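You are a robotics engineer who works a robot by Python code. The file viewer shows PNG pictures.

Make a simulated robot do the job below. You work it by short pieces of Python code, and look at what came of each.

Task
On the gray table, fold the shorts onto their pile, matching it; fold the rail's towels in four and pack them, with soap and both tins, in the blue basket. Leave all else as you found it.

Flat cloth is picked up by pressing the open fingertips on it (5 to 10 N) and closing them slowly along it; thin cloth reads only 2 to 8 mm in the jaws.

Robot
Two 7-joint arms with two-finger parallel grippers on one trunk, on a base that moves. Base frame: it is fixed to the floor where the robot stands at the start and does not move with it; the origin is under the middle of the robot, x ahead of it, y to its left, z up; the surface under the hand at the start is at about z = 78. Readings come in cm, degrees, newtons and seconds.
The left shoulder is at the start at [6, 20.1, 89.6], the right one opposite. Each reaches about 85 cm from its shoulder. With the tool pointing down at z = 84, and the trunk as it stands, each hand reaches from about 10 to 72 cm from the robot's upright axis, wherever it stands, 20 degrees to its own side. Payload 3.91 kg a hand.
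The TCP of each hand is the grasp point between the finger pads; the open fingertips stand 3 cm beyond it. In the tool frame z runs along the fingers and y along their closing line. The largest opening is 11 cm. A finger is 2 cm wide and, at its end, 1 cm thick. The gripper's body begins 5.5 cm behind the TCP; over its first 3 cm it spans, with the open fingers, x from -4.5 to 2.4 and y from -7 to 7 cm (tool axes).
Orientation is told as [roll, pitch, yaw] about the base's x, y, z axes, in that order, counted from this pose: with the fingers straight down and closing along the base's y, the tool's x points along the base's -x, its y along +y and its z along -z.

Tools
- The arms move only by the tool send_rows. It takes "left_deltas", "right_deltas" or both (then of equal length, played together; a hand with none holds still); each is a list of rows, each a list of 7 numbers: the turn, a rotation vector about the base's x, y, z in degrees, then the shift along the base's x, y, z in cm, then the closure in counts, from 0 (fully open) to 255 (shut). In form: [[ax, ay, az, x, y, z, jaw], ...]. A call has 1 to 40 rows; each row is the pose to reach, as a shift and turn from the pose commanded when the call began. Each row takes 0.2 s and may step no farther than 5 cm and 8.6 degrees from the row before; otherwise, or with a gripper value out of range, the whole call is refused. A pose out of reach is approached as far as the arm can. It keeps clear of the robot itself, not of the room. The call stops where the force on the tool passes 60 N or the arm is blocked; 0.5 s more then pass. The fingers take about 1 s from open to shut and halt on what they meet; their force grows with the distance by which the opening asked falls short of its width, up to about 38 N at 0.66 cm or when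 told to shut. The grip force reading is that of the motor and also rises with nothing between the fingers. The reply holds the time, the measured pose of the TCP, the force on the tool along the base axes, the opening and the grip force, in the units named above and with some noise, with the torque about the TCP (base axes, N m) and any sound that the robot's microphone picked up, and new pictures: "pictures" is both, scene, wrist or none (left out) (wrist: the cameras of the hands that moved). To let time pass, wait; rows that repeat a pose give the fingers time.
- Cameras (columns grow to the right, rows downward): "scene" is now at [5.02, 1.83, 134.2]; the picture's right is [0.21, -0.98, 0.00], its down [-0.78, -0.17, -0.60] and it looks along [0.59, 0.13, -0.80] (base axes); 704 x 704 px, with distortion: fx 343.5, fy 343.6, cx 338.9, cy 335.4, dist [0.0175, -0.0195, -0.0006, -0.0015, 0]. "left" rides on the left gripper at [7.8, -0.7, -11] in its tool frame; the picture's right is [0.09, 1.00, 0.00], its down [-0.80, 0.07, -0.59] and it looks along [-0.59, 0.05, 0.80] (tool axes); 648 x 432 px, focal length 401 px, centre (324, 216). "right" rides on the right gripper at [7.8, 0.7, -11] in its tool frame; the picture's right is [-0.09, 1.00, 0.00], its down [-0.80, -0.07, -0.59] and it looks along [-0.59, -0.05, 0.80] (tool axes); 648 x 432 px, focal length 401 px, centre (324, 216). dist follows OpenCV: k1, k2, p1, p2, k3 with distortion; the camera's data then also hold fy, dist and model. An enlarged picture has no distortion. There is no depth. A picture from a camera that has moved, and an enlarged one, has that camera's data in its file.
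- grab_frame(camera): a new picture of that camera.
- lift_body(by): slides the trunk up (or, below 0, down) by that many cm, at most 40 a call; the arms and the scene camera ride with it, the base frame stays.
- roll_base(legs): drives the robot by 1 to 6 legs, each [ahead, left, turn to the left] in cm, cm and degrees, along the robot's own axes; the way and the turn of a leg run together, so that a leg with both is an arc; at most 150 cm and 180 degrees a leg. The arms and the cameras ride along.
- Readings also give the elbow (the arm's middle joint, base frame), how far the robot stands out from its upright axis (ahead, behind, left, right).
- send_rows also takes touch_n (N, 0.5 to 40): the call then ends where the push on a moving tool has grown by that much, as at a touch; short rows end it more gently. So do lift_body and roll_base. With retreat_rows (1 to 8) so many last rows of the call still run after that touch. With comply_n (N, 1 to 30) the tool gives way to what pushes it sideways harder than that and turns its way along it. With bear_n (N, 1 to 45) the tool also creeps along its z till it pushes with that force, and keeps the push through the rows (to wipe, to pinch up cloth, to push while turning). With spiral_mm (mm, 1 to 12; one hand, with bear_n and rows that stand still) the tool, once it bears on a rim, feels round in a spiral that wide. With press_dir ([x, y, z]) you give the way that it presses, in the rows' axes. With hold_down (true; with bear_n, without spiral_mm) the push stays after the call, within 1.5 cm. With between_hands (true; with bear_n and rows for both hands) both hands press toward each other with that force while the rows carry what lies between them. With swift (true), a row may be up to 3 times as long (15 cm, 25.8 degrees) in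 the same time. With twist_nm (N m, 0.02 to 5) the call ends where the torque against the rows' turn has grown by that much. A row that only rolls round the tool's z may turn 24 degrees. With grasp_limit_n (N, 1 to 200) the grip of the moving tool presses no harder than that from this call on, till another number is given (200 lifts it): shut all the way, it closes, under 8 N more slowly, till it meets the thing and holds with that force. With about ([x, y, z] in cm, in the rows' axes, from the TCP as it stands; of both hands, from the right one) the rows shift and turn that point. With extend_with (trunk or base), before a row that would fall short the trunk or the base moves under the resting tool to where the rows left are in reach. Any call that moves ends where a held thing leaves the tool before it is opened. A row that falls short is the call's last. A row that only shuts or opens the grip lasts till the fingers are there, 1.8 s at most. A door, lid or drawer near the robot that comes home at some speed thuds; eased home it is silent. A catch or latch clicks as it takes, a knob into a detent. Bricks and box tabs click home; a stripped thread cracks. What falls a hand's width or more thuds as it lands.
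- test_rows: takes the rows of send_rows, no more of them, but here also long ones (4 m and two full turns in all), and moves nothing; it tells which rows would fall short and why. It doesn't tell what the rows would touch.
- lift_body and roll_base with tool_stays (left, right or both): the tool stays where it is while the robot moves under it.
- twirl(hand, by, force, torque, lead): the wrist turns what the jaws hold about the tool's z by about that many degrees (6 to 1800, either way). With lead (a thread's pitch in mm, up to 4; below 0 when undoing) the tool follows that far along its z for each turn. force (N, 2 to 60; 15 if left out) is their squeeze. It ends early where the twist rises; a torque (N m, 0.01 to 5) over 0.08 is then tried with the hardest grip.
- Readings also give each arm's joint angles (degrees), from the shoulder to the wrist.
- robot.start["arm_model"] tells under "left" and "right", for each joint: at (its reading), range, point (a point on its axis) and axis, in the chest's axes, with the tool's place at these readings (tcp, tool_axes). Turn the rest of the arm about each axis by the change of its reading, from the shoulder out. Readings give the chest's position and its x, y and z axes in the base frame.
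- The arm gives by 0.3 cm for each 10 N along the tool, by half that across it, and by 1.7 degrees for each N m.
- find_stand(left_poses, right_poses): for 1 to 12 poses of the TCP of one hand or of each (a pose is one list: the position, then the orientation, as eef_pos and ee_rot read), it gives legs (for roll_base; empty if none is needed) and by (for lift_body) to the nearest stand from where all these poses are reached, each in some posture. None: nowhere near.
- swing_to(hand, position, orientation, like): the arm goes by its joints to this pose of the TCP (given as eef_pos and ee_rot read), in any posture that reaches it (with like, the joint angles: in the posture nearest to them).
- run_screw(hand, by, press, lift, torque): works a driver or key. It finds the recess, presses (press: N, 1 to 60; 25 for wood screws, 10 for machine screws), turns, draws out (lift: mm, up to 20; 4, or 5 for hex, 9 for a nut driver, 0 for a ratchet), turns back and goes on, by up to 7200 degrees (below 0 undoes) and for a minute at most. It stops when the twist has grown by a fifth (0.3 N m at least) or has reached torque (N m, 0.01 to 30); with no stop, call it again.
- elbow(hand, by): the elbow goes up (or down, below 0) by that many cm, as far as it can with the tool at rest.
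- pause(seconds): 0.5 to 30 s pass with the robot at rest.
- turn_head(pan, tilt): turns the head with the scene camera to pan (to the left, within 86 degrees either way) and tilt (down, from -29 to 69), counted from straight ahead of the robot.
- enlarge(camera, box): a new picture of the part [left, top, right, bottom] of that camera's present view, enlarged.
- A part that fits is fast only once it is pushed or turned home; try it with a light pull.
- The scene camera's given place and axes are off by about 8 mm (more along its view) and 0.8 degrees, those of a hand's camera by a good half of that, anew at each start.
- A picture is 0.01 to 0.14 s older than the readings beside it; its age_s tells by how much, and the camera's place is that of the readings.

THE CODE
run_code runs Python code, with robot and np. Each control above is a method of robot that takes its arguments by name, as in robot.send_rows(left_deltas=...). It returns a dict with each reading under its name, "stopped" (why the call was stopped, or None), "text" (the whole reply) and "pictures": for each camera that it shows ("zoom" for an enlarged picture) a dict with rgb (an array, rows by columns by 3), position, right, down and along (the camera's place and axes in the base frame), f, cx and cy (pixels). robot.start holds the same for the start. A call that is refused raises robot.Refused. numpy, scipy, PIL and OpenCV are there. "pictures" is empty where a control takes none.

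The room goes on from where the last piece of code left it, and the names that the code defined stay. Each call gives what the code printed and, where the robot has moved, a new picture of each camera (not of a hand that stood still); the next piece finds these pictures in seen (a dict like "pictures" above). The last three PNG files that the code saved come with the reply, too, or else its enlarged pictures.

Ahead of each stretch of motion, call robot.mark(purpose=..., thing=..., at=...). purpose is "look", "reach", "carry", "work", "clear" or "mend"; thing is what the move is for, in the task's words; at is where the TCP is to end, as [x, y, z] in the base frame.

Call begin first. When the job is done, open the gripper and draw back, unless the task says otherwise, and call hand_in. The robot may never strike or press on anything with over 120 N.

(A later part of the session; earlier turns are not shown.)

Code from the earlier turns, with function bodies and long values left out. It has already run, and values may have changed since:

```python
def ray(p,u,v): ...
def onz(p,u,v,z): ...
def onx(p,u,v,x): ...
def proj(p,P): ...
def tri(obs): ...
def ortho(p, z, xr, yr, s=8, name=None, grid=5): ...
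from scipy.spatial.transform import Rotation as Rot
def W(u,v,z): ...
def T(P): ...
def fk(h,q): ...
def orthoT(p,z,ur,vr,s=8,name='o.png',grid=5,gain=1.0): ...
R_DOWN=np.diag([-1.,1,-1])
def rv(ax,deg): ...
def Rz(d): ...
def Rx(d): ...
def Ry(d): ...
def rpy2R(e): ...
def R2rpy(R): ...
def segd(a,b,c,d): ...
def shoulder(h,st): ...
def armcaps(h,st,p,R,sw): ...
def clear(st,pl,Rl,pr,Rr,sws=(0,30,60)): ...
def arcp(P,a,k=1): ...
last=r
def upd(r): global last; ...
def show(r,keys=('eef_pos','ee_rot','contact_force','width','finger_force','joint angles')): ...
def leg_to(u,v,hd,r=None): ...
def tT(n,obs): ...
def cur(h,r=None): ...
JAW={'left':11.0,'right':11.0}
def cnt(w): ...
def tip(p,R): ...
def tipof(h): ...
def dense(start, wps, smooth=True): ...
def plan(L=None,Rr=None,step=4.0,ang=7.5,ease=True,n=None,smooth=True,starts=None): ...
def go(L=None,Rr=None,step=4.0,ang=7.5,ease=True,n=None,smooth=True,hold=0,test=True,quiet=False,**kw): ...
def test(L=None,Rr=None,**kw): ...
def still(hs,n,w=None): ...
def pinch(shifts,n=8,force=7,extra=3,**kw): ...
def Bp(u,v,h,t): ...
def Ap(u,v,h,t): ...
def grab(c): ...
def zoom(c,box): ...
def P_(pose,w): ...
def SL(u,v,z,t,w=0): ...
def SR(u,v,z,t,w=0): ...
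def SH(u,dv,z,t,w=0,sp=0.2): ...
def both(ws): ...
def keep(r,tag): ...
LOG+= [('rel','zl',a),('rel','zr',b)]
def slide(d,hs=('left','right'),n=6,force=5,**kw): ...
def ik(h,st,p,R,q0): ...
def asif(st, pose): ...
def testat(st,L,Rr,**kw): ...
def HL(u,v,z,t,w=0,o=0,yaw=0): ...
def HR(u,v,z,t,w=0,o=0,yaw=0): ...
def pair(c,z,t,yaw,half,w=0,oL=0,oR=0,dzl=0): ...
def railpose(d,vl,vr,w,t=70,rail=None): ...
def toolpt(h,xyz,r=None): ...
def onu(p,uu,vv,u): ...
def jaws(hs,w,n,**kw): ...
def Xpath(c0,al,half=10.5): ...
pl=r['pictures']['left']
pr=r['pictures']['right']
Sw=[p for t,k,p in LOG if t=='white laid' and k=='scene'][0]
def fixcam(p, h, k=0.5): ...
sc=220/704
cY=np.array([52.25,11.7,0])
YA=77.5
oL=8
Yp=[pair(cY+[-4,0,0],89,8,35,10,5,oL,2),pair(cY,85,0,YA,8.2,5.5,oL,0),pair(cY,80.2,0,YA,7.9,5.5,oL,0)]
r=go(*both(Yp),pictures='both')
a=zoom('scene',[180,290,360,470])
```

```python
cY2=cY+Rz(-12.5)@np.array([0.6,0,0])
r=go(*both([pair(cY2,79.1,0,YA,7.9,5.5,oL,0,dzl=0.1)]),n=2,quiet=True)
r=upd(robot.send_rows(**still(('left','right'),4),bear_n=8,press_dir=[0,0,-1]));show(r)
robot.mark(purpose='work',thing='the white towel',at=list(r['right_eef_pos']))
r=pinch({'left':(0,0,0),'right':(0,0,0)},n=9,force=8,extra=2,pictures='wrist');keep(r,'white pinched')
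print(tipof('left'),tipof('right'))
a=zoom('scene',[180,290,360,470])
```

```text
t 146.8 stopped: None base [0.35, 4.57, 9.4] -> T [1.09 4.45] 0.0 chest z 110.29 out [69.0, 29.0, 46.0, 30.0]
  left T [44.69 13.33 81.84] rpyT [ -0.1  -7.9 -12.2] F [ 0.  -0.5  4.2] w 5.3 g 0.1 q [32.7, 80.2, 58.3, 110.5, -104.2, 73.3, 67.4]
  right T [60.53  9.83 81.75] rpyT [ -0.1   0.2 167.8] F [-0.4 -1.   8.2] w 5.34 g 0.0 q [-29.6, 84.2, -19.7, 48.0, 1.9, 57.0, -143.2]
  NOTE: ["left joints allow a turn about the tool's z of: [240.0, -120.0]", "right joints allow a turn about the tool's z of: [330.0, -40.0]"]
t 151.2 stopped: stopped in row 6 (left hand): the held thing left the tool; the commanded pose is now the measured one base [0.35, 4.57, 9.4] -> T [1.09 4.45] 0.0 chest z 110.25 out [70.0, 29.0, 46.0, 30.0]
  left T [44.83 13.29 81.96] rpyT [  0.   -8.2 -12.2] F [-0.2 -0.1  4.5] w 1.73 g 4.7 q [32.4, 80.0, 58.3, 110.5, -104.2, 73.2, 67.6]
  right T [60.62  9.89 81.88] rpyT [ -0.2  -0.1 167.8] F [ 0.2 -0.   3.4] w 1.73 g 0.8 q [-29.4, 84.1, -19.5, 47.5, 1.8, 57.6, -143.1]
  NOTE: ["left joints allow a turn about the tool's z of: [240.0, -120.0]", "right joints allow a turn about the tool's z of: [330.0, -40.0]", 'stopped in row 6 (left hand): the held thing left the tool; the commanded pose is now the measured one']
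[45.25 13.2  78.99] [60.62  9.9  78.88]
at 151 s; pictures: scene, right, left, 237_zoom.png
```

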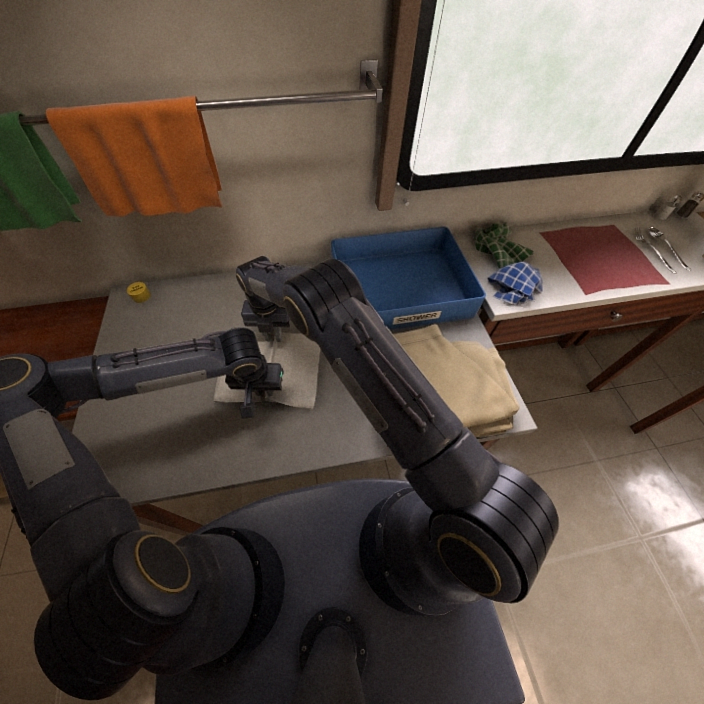

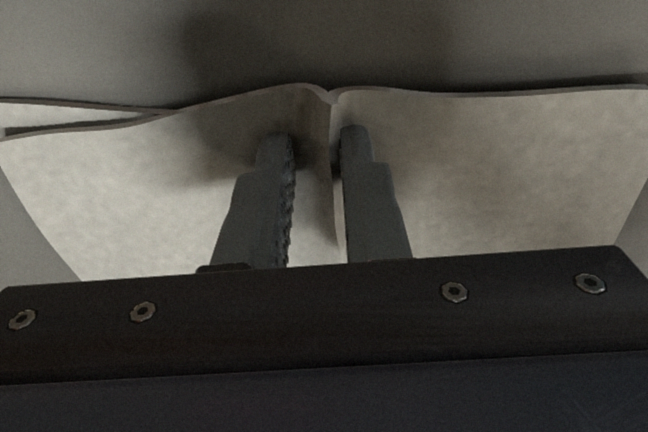

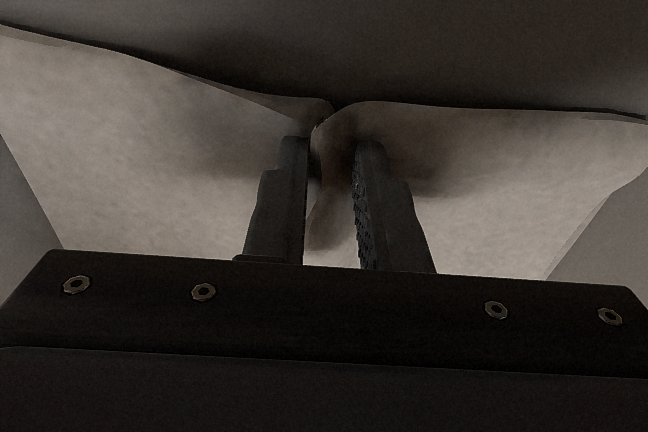

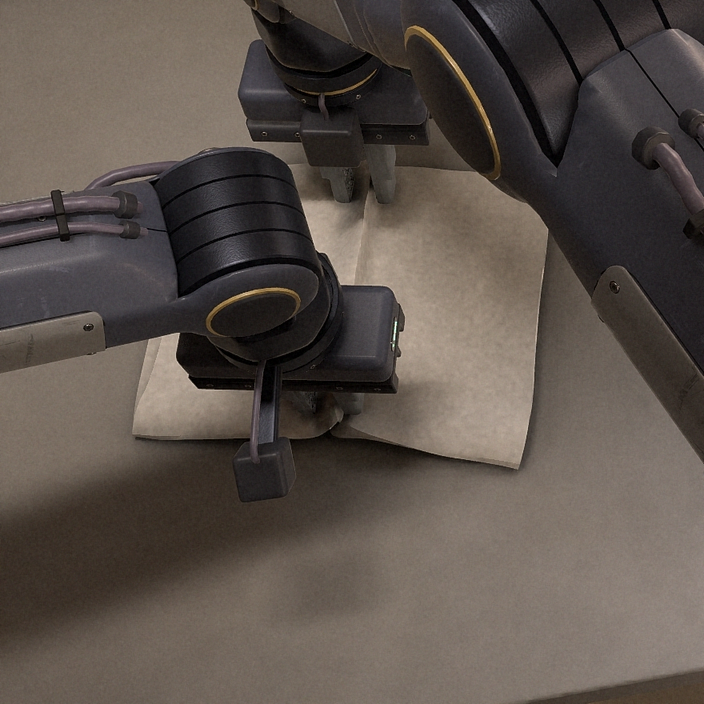

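```python
JAW['left']=JAW['right']=1.8
r=pinch({'left':(0,0,0),'right':(0,0,0)},n=3,force=7,extra=2,pictures='wrist');keep(r,'white pinched2')
print(tipof('left'),tipof('right'))
a=zoom('right',[220,60,440,260]);b=zoom('left',[220,60,440,260])
```

```text
t 157.9 stopped: None base [0.35, 4.57, 9.4] -> T [1.09 4.45] 0.0 chest z 110.27 out [70.0, 29.0, 46.0, 30.0]
  left T [44.81 13.26 82.13] rpyT [  0.3  -8.3 -12.2] F [ 0.1 -0.1  7.2] w 0.84 g 16.3 q [32.2, 79.7, 58.3, 110.6, -104.2, 73.3, 67.8]
  right T [60.62  9.9  81.78] rpyT [ -0.1   0.  167.8] F [-0.9 -1.4  7. ] w 0.67 g 8.7 q [-29.4, 84.4, -19.5, 47.2, 1.7, 57.7, -143.1]
  NOTE: ["left joints allow a turn about the tool's z of: [240.0, -120.0]", "right joints allow a turn about the tool's z of: [330.0, -40.0]"]
[45.23 13.18 79.16] [60.62  9.91 78.78]
at 158 s; pictures: scene, right, left, 240_zoom.png, 241_zoom.png
```

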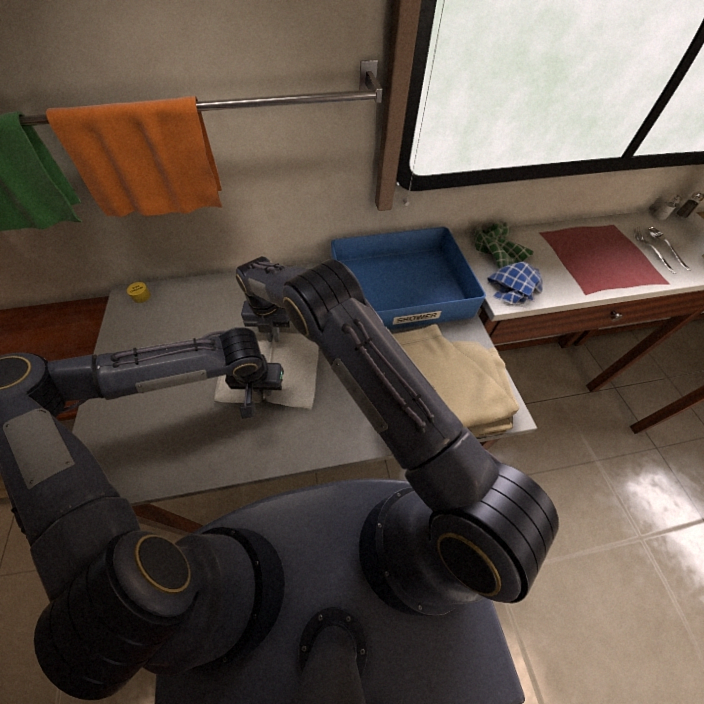

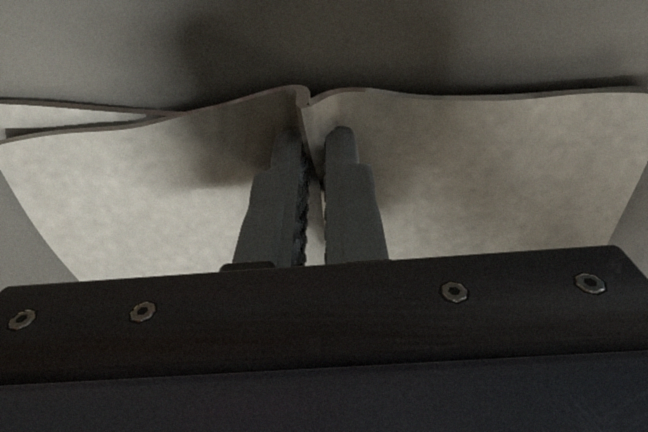

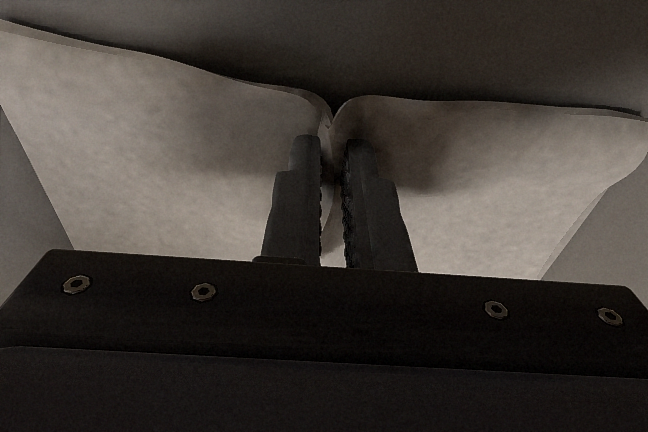

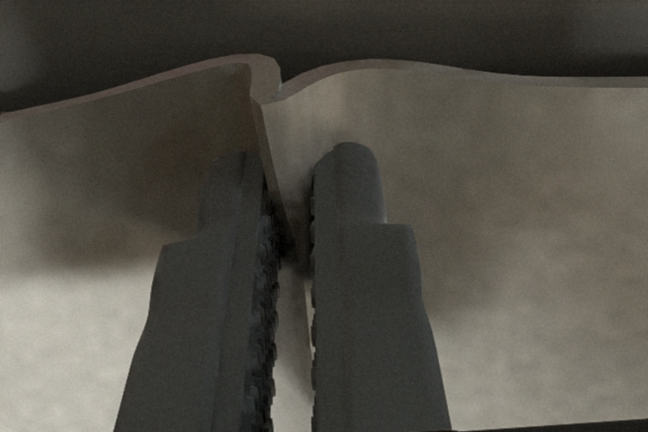

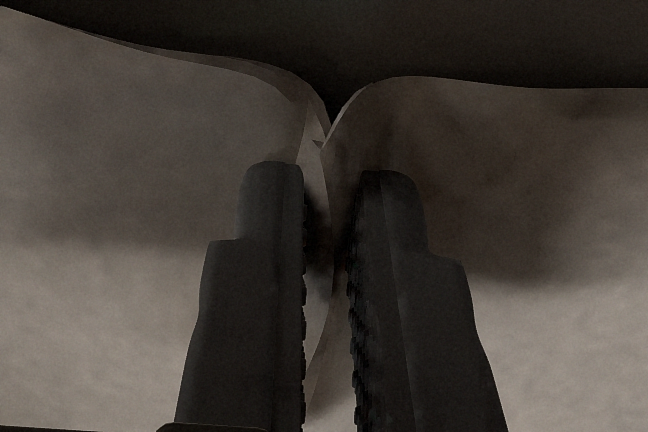

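```python
robot.mark(purpose='carry',thing='the white towel',at=list(W(74,-35,82)))
r=go(*both([pair(cY2,85,0,YA,7.9,0,oL,0,dzl=0.2)]),step=1.5,pictures='both');keep(r,'white lift')
a=zoom('scene',[180,290,360,470])
```

```text
t 159.6 stopped: None base [0.35, 4.57, 9.4] -> T [1.09 4.45] 0.0 chest z 110.15 out [70.0, 29.0, 47.0, 30.0]
  left T [44.63 13.41 87.98] rpyT [ -0.1  -8.  -12.6] F [-0.3 -0.1 -0.1] w 0.76 g 13.4 q [31.6, 73.1, 65.0, 112.7, -95.2, 77.0, 66.0]
  right T [60.59  9.87 87.8 ] rpyT [ -0.1  -0.1 167.3] F [0.4 0.  0.2] w 0.61 g 6.4 q [-31.4, 77.5, -19.2, 49.8, 0.9, 62.2, -142.2]
  NOTE: ["left joints allow a turn about the tool's z of: [230.0, -120.0]", "right joints allow a turn about the tool's z of: [310.0, -40.0]"]
at 160 s; pictures: scene, right, left, 245_zoom.png
```

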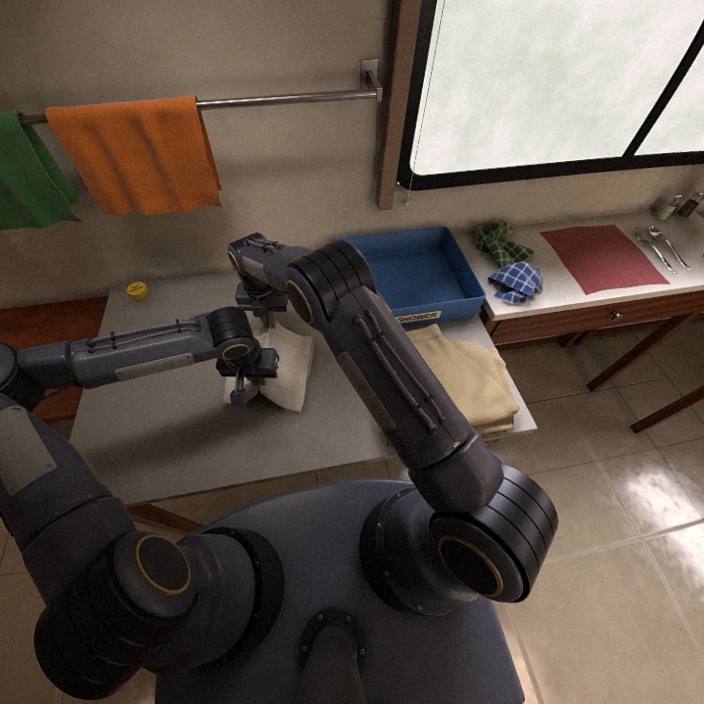

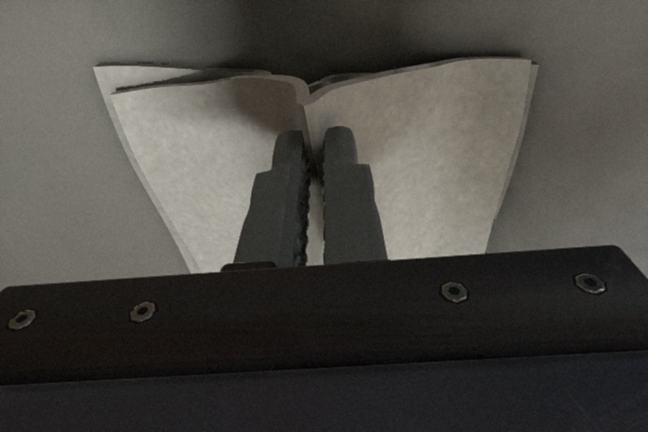

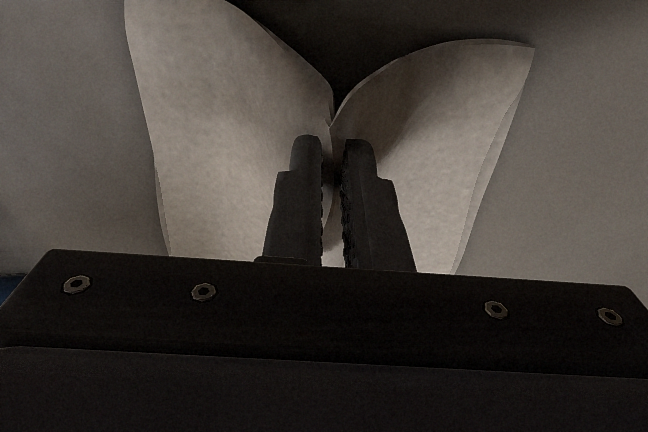

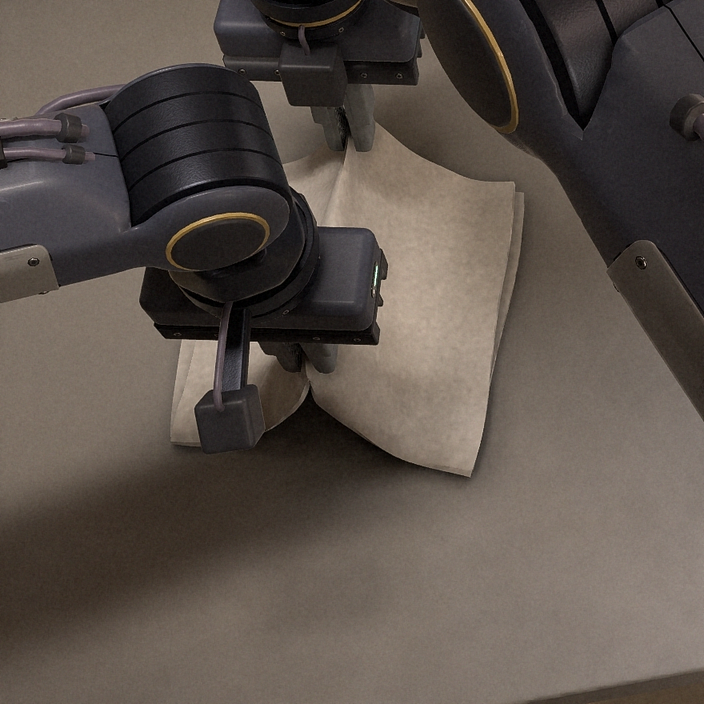

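```python
ws=[pair(cY2,93,0,YA-3,7.9,0,oL,0,dzl=0.1),pair((54,8),100,12,45,7.95,0,6,0),pair((60,0),103,35,0,8,0,4,2)]
test(*both(ws),step=3,ang=7)
r=go(*both(ws),step=3,ang=7,pictures='both');keep(r,'white hang')
print(T(last['left_elbow']),T(last['right_elbow']))
a=zoom('scene',[230,200,410,380])
```

```text
16 rows: every row is in reach
t 163.3 stopped: None base [0.35, 4.57, 9.4] -> T [1.09 4.45] 0.0 chest z 110.18 out [60.0, 29.0, 41.0, 30.0]
  left T [ 58.34   8.18 105.41] rpyT [ 35.2  -3.3 -92.2] F [-1.8 -0.7  0.5] w 0.68 g 10.6 q [18.6, 63.4, 74.1, 95.7, -103.0, 76.8, -17.6]
  right T [ 58.28  -8.17 105.43] rpyT [-35.1  -1.6  91.1] F [-0.1 -0.6  0.1] w 0.57 g 4.7 q [-49.1, 38.4, -47.7, 100.8, 11.6, 19.0, -90.5]
  NOTE: ["left joints allow a turn about the tool's z of: [150.0, -210.0]", "right joints allow a turn about the tool's z of: [310.0, -140.0]"]
[ 35.83  38.87 121.1 ] [ 20.89  -9.74 140.5 ]
at 165 s; pictures: scene, right, left, 250_zoom.png
```

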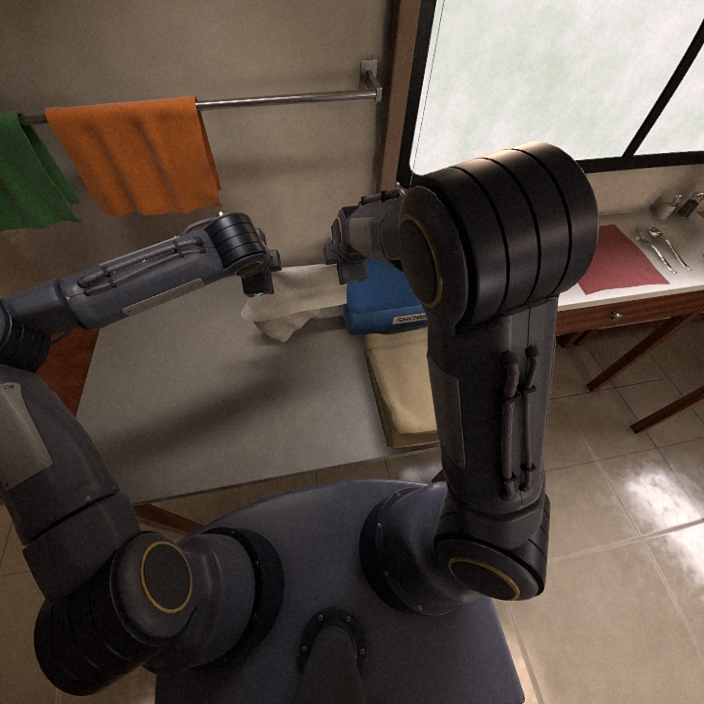

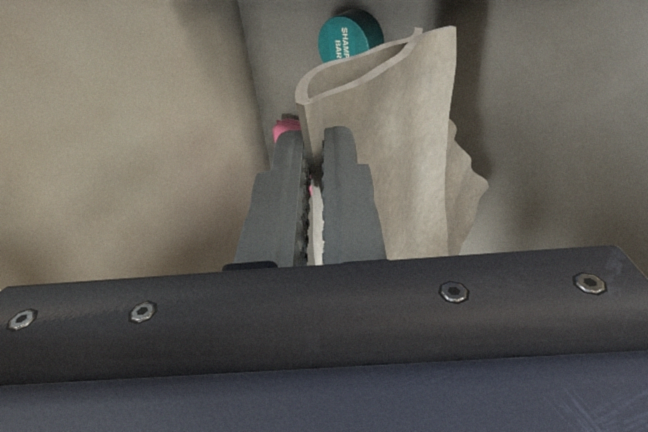

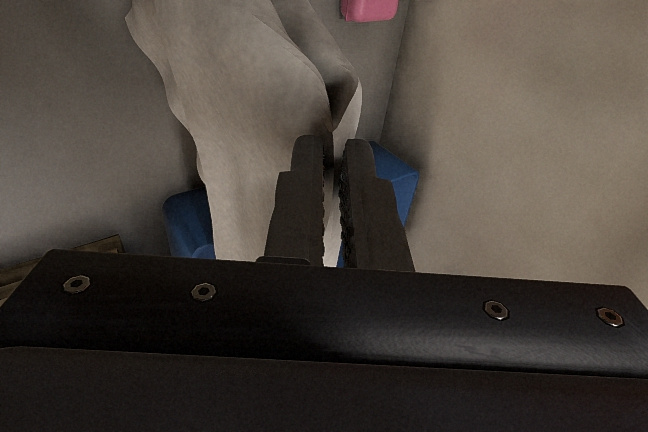

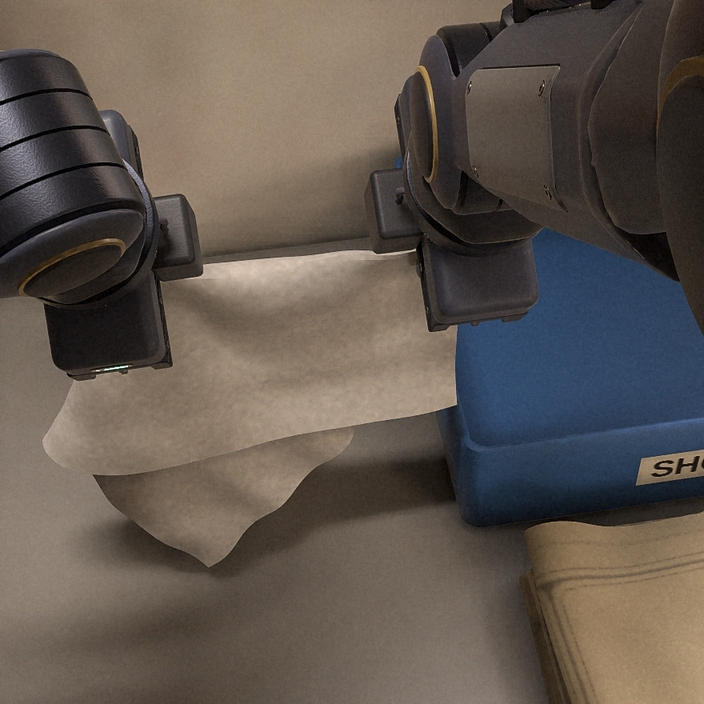

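```python
pl=r['pictures']['left'];pr=r['pictures']['right']
print(tipof('left'),tipof('right'))
for n,uv in dict(innerSpine=(352,432),low=(210,568),outerR=(457,403),outerL=(43,442),innerL=(93,473)).items():
    print(n,[onu(a,*uv,u).round(1) for u in (58,60,62)])
tT('low',[(a,210,568),(pr,488,183)])
tT('outerR',[(a,457,403),(pr,456,27)])
tT('outerL',[(a,43,442),(pl,126,18)])
tT('inner spine',[(a,352,432),(pr,452,122)])
b=zoom('right',[260,0,540,260]);c=zoom('left',[100,0,400,270])
```

```text
[ 60.06   7.97 102.96] [ 60.    -8.07 102.98]
innerSpine [array([58. , -1.4, 90.7]), array([60. , -1.6, 88.3]), array([62. , -1.8, 85.8])]
low [array([58. ,  8.9, 78.3]), array([60. ,  9.1, 75.4]), array([62. ,  9.3, 72.4])]
outerR [array([58. , -7.9, 92.1]), array([60. , -8.3, 89.7]), array([62. , -8.7, 87.3])]
outerL [array([58. , 16.5, 93.6]), array([60. , 17. , 91.3]), array([62. , 17.6, 88.9])]
innerL [array([58. , 14.4, 90.2]), array([60. , 14.8, 87.7]), array([62. , 15.2, 85.2])]
low [59.53  8.98 75.88] [0.13 0.13]
outerR [61.03 -9.   87.82] [0.58 0.58]
outerL [ 53.55  14.2  100.16] [1.31 1.31]
inner spine [61.11 -2.   86.2 ] [0.53 0.53]
at 165 s; pictures: 252_zoom.png, 253_zoom.png
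```

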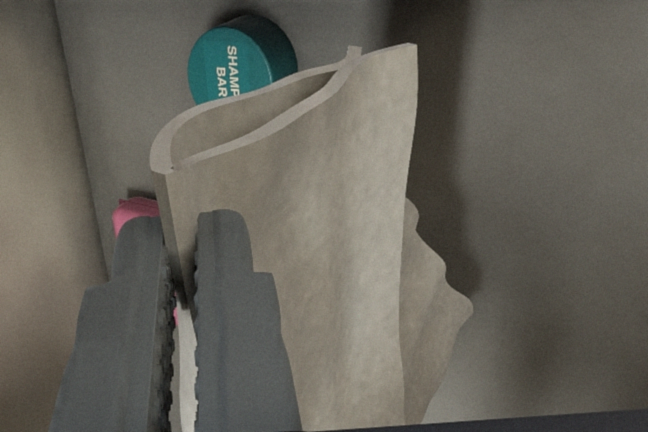

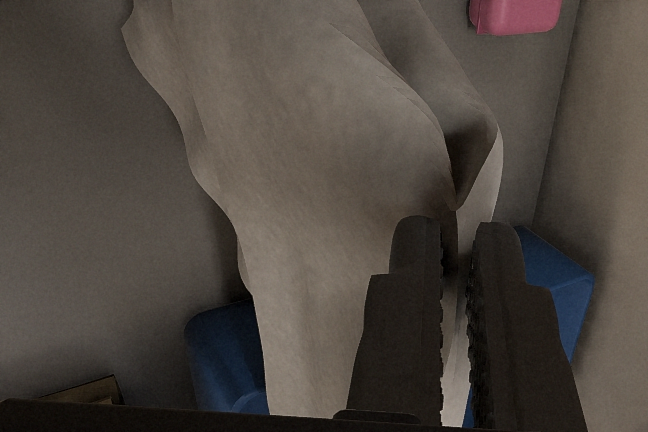

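```python
def GL(p,phi,t,w=0): R=Rx(phi)@Ry(-t)@Rz(-90)@R_DOWN;return (tip(p,R),R,w)
def GR(p,phi,t,w=0): R=Rx(phi)@Ry(-t)@Rz(90)@R_DOWN;return (tip(p,R),R,w)
def slant(pL,ang,tl=18,tr=8,d=15.8,deep=0,w=0,phiL=None):
    pL=np.array(pL,float);e=np.array([0,-np.cos(np.radians(ang)),-np.sin(np.radians(ang))])
    n=np.array([0,np.sin(np.radians(ang)),-np.cos(np.radians(ang))])
    return GL(pL,ang*0.45 if phiL is None else phiL,tl),GR(pL+e*d+n*deep,ang,tr,w)
robot.mark(purpose='mend',thing='the white towel',at=list(W(*slant([58,8,111],55)[1][0])))
ws=[slant([59.5,8,108],15,30,28),slant([58.5,8,111],38,22,15),slant([58,8,111],55)]
test(*both(ws),step=2.5,ang=6)
r=go(*both(ws),step=2.5,ang=6,pictures='both');keep(r,'white slant')
a=zoom('scene',[210,190,390,370])
```

```text
12 rows: every row is in reach
t 168.9 stopped: None base [0.35, 4.57, 9.4] -> T [1.09 4.45] 0.0 chest z 110.25 out [61.0, 29.0, 29.0, 34.0]
  left T [ 57.06   6.82 113.62] rpyT [ 17.7  24.5 -90.2] F [-1.  -0.5  0.3] w 0.67 g 10.5 q [-10.9, 57.3, 53.7, 65.3, -82.7, 104.7, -38.4]
  right T [57.62 -3.48 99.72] rpyT [ -7.9 -55.   89.6] F [ 0.3 -1.2  0.9] w 0.55 g 4.5 q [-0.5, 46.0, -7.5, 86.2, 52.6, 54.8, -126.1]
  NOTE: ["left joints allow a turn about the tool's z of: [130.0, -210.0]", "right joints allow a turn about the tool's z of: [300.0, -120.0]"]
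at 170 s; pictures: scene, right, left, 257_zoom.png
```

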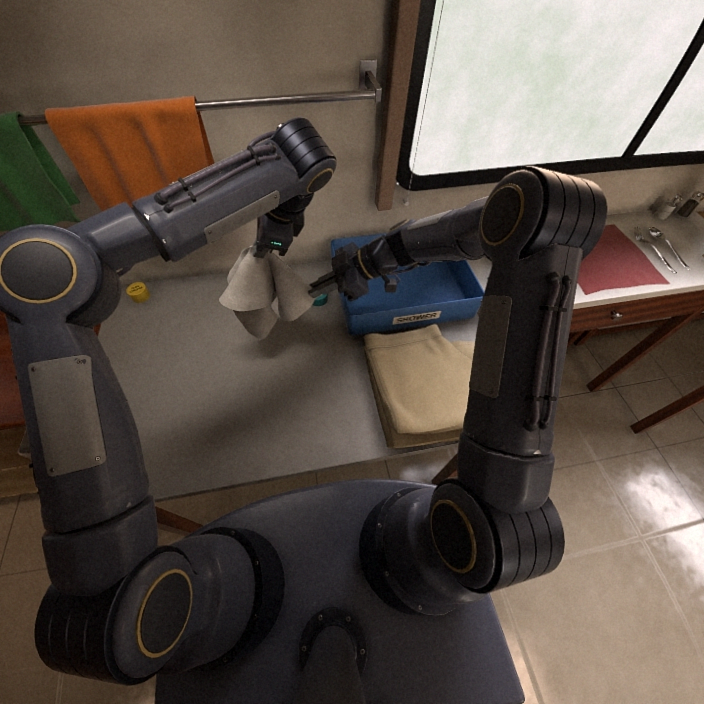

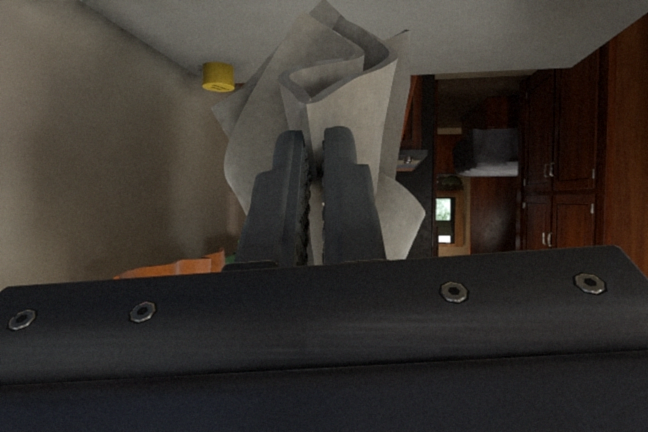

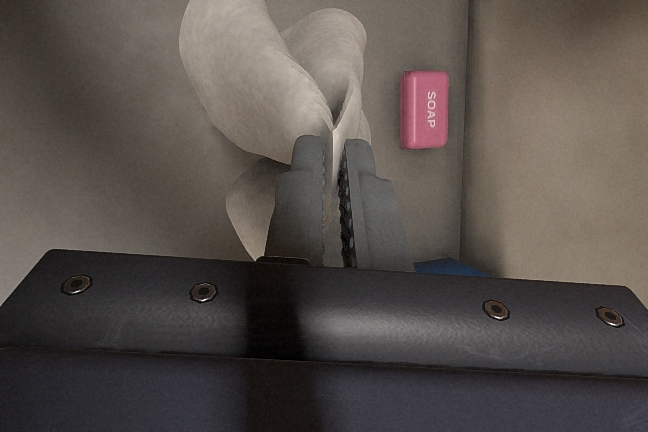

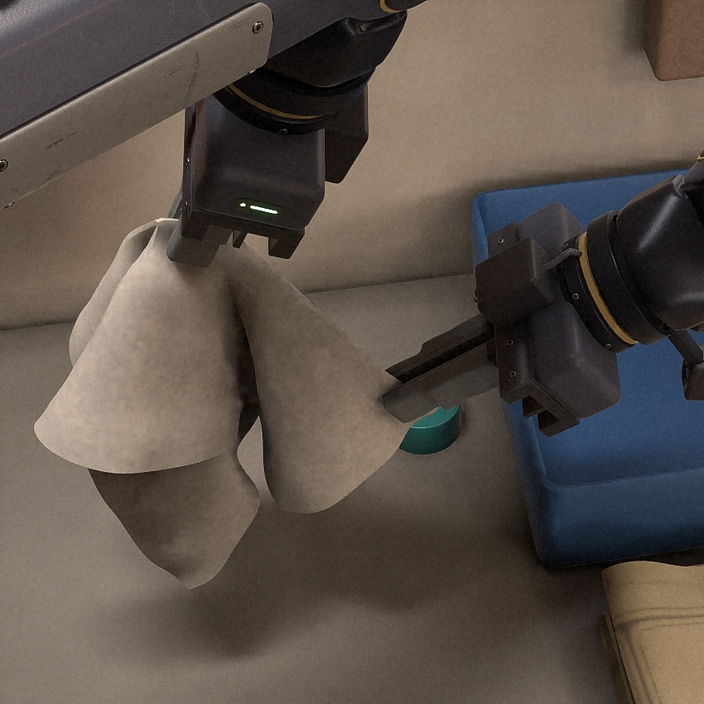

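```python
robot.mark(purpose='mend',thing='the white towel',at=list(W(55,-2,98)))
r=go(None,[slant([58,8,111],55,w=3,deep=-0.5)[1]],n=3,ease=False,quiet=True)
ws=[(GL([57,10,115],15,18),GR([57.5,-5,100],60,5,4)),(GL([55,14,122],0,18),GR([55,-1,98],75,0,5))]
test(*both(ws),step=3,ang=6)
r=go(*both(ws),step=3,ang=6,hold=3,pictures='both');keep(r,'napkin')
a=zoom('scene',[150,150,350,350])
```

```text
7 rows: every row is in reach
t 174.3 stopped: None base [0.35, 4.57, 9.4] -> T [1.09 4.45] 0.0 chest z 110.26 out [60.0, 29.0, 39.0, 39.0]
  left T [ 54.09  14.   124.8 ] rpyT [ 17.9   0.1 -90. ] F [-0.9 -0.8 -0.3] w 0.67 g 9.9 q [6.4, 37.4, 64.2, 68.1, -59.9, 95.7, -44.8]
  right T [55.01 -3.85 98.81] rpyT [ -1.  -74.9  91. ] F [ 0.8 -2.   1.1] w 4.92 g 0.0 q [11.3, 53.8, -0.1, 83.1, 57.5, 71.9, -135.7]
  NOTE: ["left joints allow a turn about the tool's z of: [130.0, -230.0]", "right joints allow a turn about the tool's z of: [310.0, -40.0]"]
at 176 s; pictures: scene, right, left, 264_zoom.png
```

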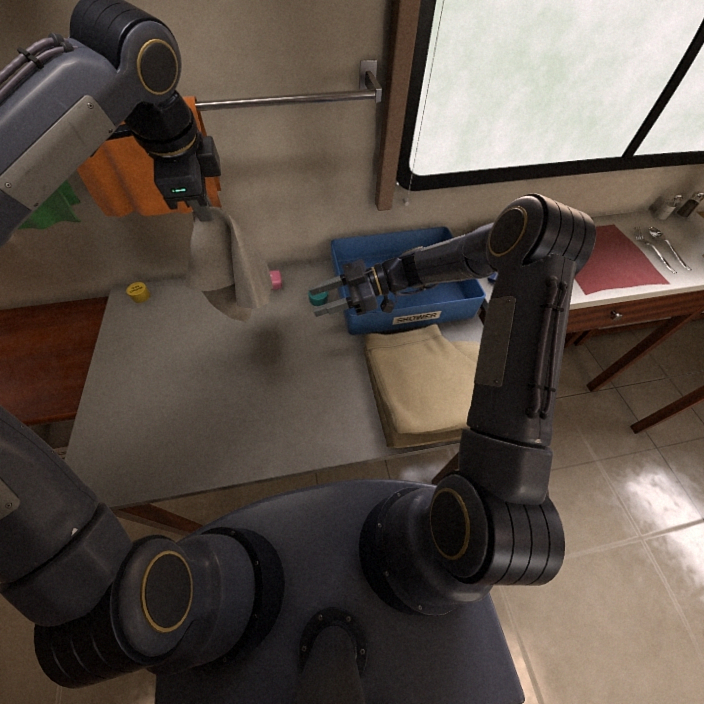

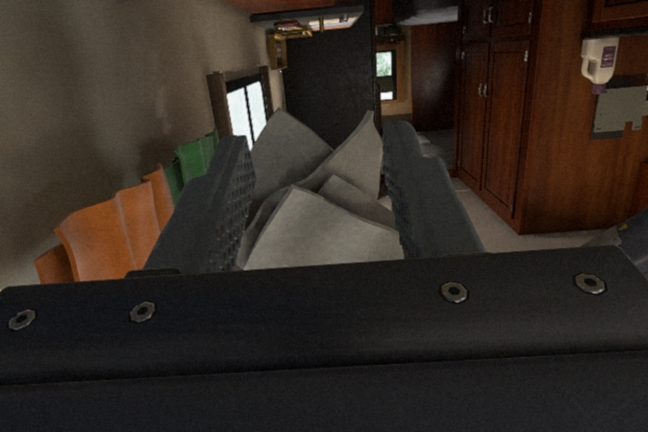

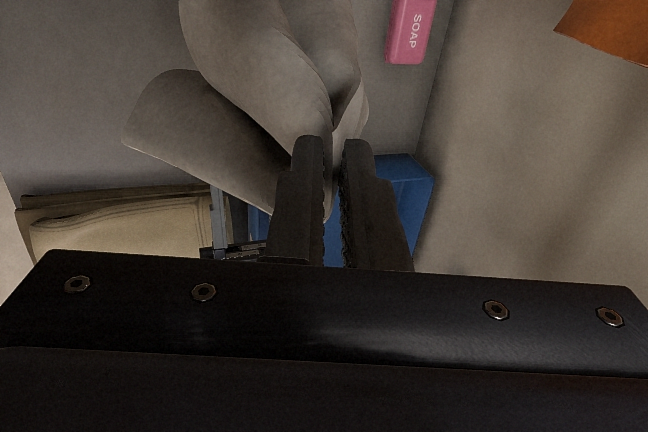

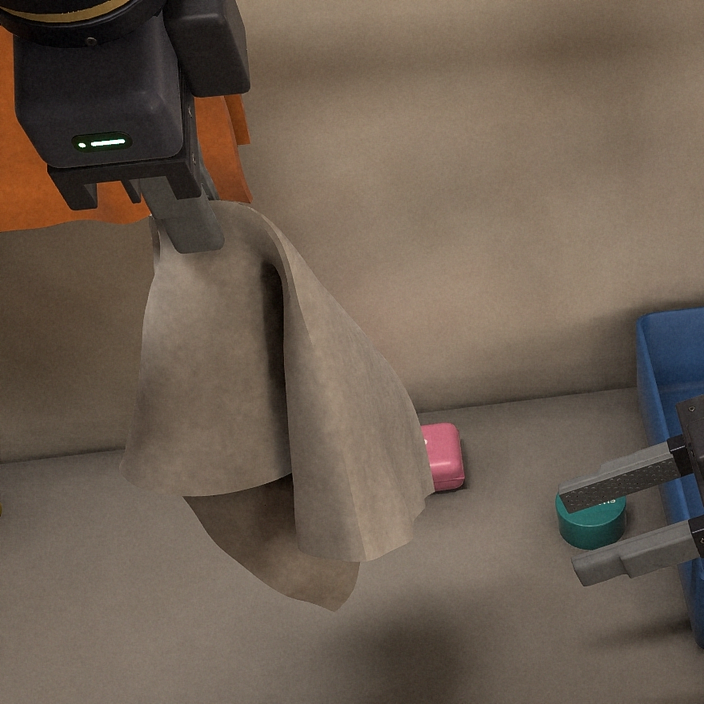

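```python
pr=fixcam(r['pictures']['right'],'right')
b=fixcam(zoom('right',[230,80,430,260]),'right')
def fixscene(p):
    q=dict(p);q['position']=p['position']+W(0.4,-1.0,0);return q
X=tT('near low corner',[(fixscene(a),337,610),(pr,370,112)])
for uv in [(278,110),(293,186),(331,176)]:
    o,d=ray(pr,*uv);o=T(o);d=T(d)
    print(uv,[(o+d*(v-o[1])/d[1]).round(1) for v in (6,9,12)])
print(tipof('left'),tipof('right'))
```

```text
near low corner [51.43 13.39 98.81] [0.17 0.17]
(278, 110) [array([57.3,  6. , 97.3]), array([57.7,  9. , 97.7]), array([58.1, 12. , 98.1])]
(293, 186) [array([ 56.9,   6. , 101.8]), array([ 57.3,   9. , 102.7]), array([ 57.6,  12. , 103.7])]
(331, 176) [array([ 54.6,   6. , 101.3]), array([ 54.7,   9. , 102.2]), array([ 54.7,  12. , 103.1])]
[ 55.02  14.01 121.95] [55.01 -0.95 98.03]
at 178 s; pictures: 266_zoom.png
```

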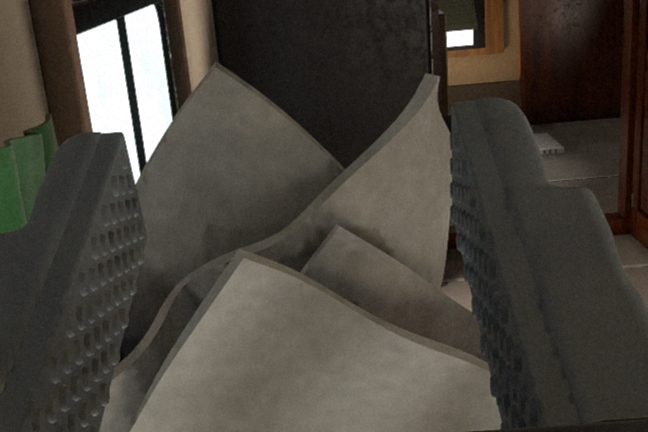

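```python
ws=[GR([52,4,98.3],88,0,4.5),GR([51.5,15.6,100.6],98,0,4.5)]
test(None,ws,step=2.5,ang=6)
r=go(None,ws,step=2.5,ang=6,hold=1,pictures='both');keep(r,'corner in')
a=zoom('scene',[170,220,320,370])
```

```text
9 rows: every row is in reach
t 180.5 stopped: None base [0.35, 4.57, 9.4] -> T [1.09 4.45] 0.0 chest z 110.26 out [57.0, 29.0, 39.0, 35.0]
  left T [ 54.08  14.05 124.79] rpyT [ 17.9   0.1 -90. ] F [-1.1 -0.5 -0.1] w 0.67 g 10.7 q [6.4, 37.4, 64.2, 68.1, -59.9, 95.7, -44.8]
  right T [ 51.53  12.63 100.23] rpyT [179.  -82.2 -89. ] F [ 0.5 -2.3  1.3] w 4.52 g 0.0 q [6.6, 67.7, 15.2, 88.4, 77.7, 66.6, -152.8]
  NOTE: ["right joints allow a turn about the tool's z of: [320.0, -20.0]"]
at 181 s; pictures: scene, right, 270_zoom.png
```

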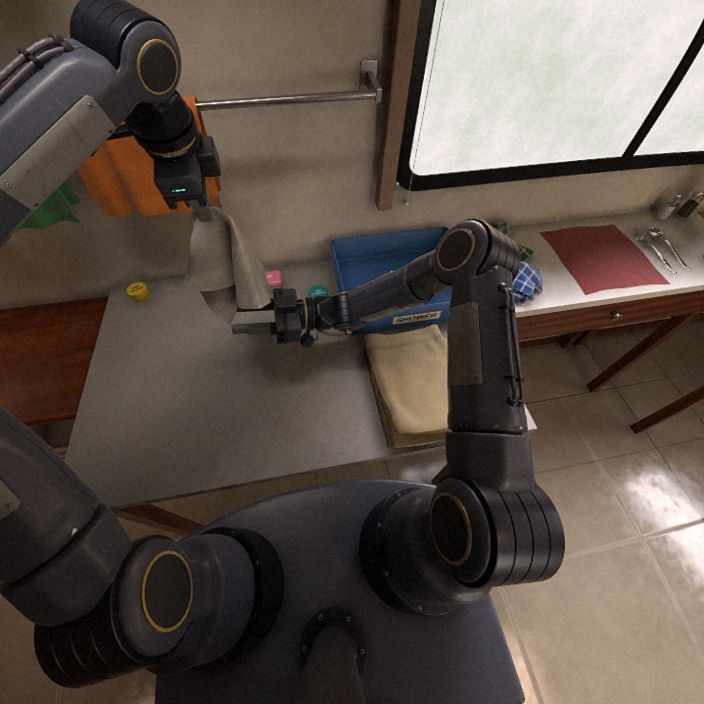

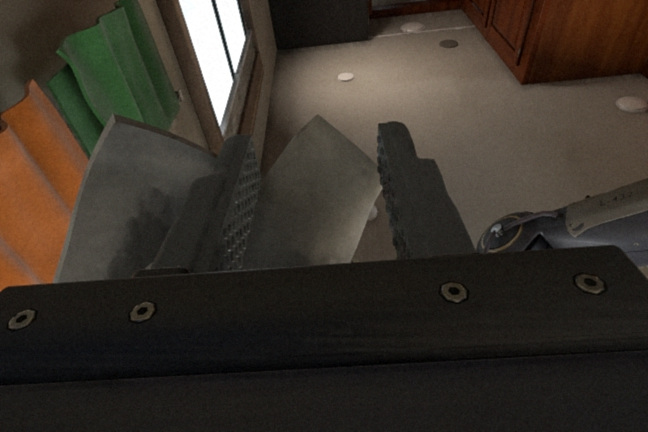

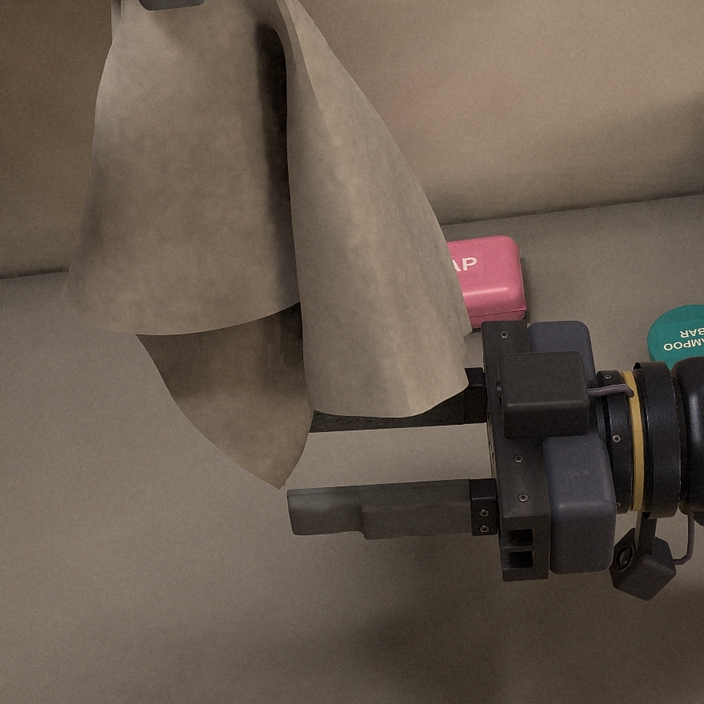

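```python
ws=[GR([52.2,15.6,99.9],98,0,6.6),GR([52.2,16.6,100.2],98,0,6.6)]
r=go(None,ws,n=4,hold=2,pictures='both');keep(r,'corner in2')
a=zoom('scene',[190,250,300,360])
tT('corner',[(fixscene(a),337,610),(fixcam(r['pictures']['right'],'right'),370,112)]) if False else None
```

```text
t 183.3 stopped: None base [0.35, 4.57, 9.4] -> T [1.09 4.45] 0.0 chest z 110.26 out [57.0, 29.0, 39.0, 35.0]
  left T [ 54.09  14.05 124.78] rpyT [ 17.9   0.1 -90. ] F [-0.9 -0.6 -0.1] w 0.67 g 10.4 q [6.4, 37.4, 64.2, 68.2, -59.9, 95.7, -44.8]
  right T [52.21 13.57 99.74] rpyT [178.7 -81.7 -88.6] F [ 0.5 -2.5  0.8] w 6.61 g 0.0 q [5.9, 69.7, 15.6, 85.9, 77.7, 66.5, -152.2]
  NOTE: ["right joints allow a turn about the tool's z of: [320.0, -20.0]"]
at 184 s; pictures: scene, right, 274_zoom.png
```

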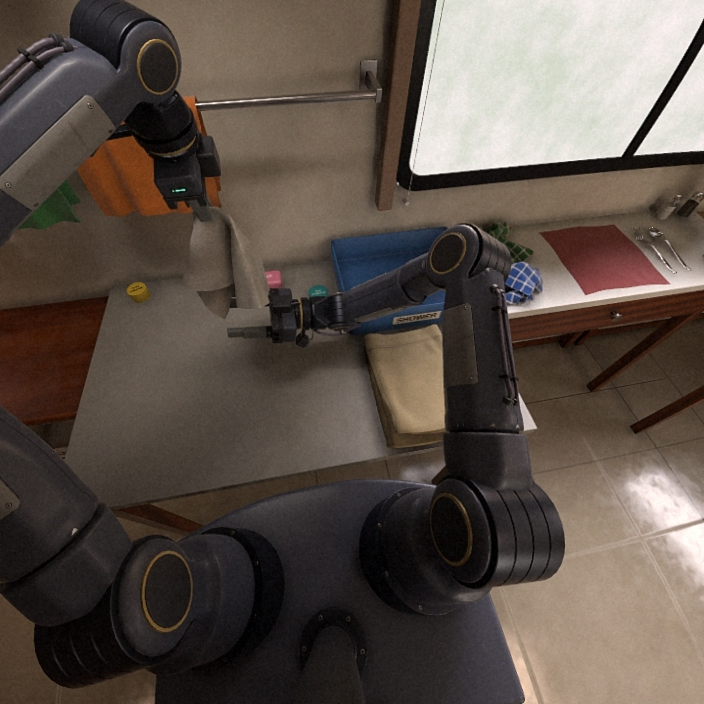

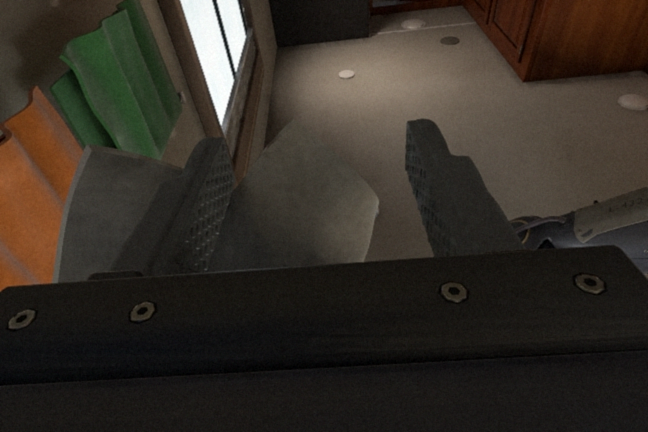

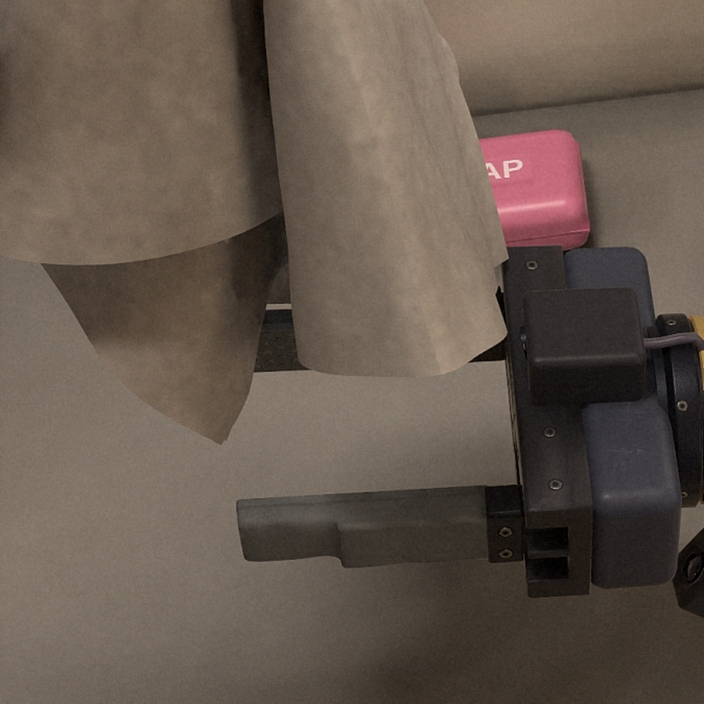

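```python
ws=[(GL([55,14,125],0,18),GR([52.0,16.0,102.4],110,0,6)),(GL([55,14,127],0,18),GR([51.8,15.6,105.6],122,0,5.5))]
test(*both(ws),step=2,ang=5)
r=go(*both(ws),step=2,ang=5,hold=2,pictures='both');keep(r,'corner in3')
a=zoom('scene',[180,230,290,340])
```

```text
7 rows: every row is in reach
t 186.2 stopped: None base [0.35, 4.57, 9.4] -> T [1.09 4.45] 0.0 chest z 110.26 out [57.0, 29.0, 37.0, 36.0]
  left T [ 54.1   13.96 129.9 ] rpyT [ 17.9   0.1 -90. ] F [-0.9 -0.5 -0.5] w 0.67 g 10.1 q [-0.7, 37.3, 62.2, 56.6, -60.6, 103.2, -49.5]
  right T [ 51.8   13.08 104.08] rpyT [-179.9  -58.3  -90.2] F [ 0.7 -2.1  0.7] w 5.6 g 0.2 q [10.8, 78.1, 25.0, 82.8, 80.6, 80.0, -157.5]
  NOTE: ["left joints allow a turn about the tool's z of: [120.0, -230.0]", "right joints allow a turn about the tool's z of: [330.0, -10.0]"]
at 188 s; pictures: scene, right, left, 279_zoom.png
```

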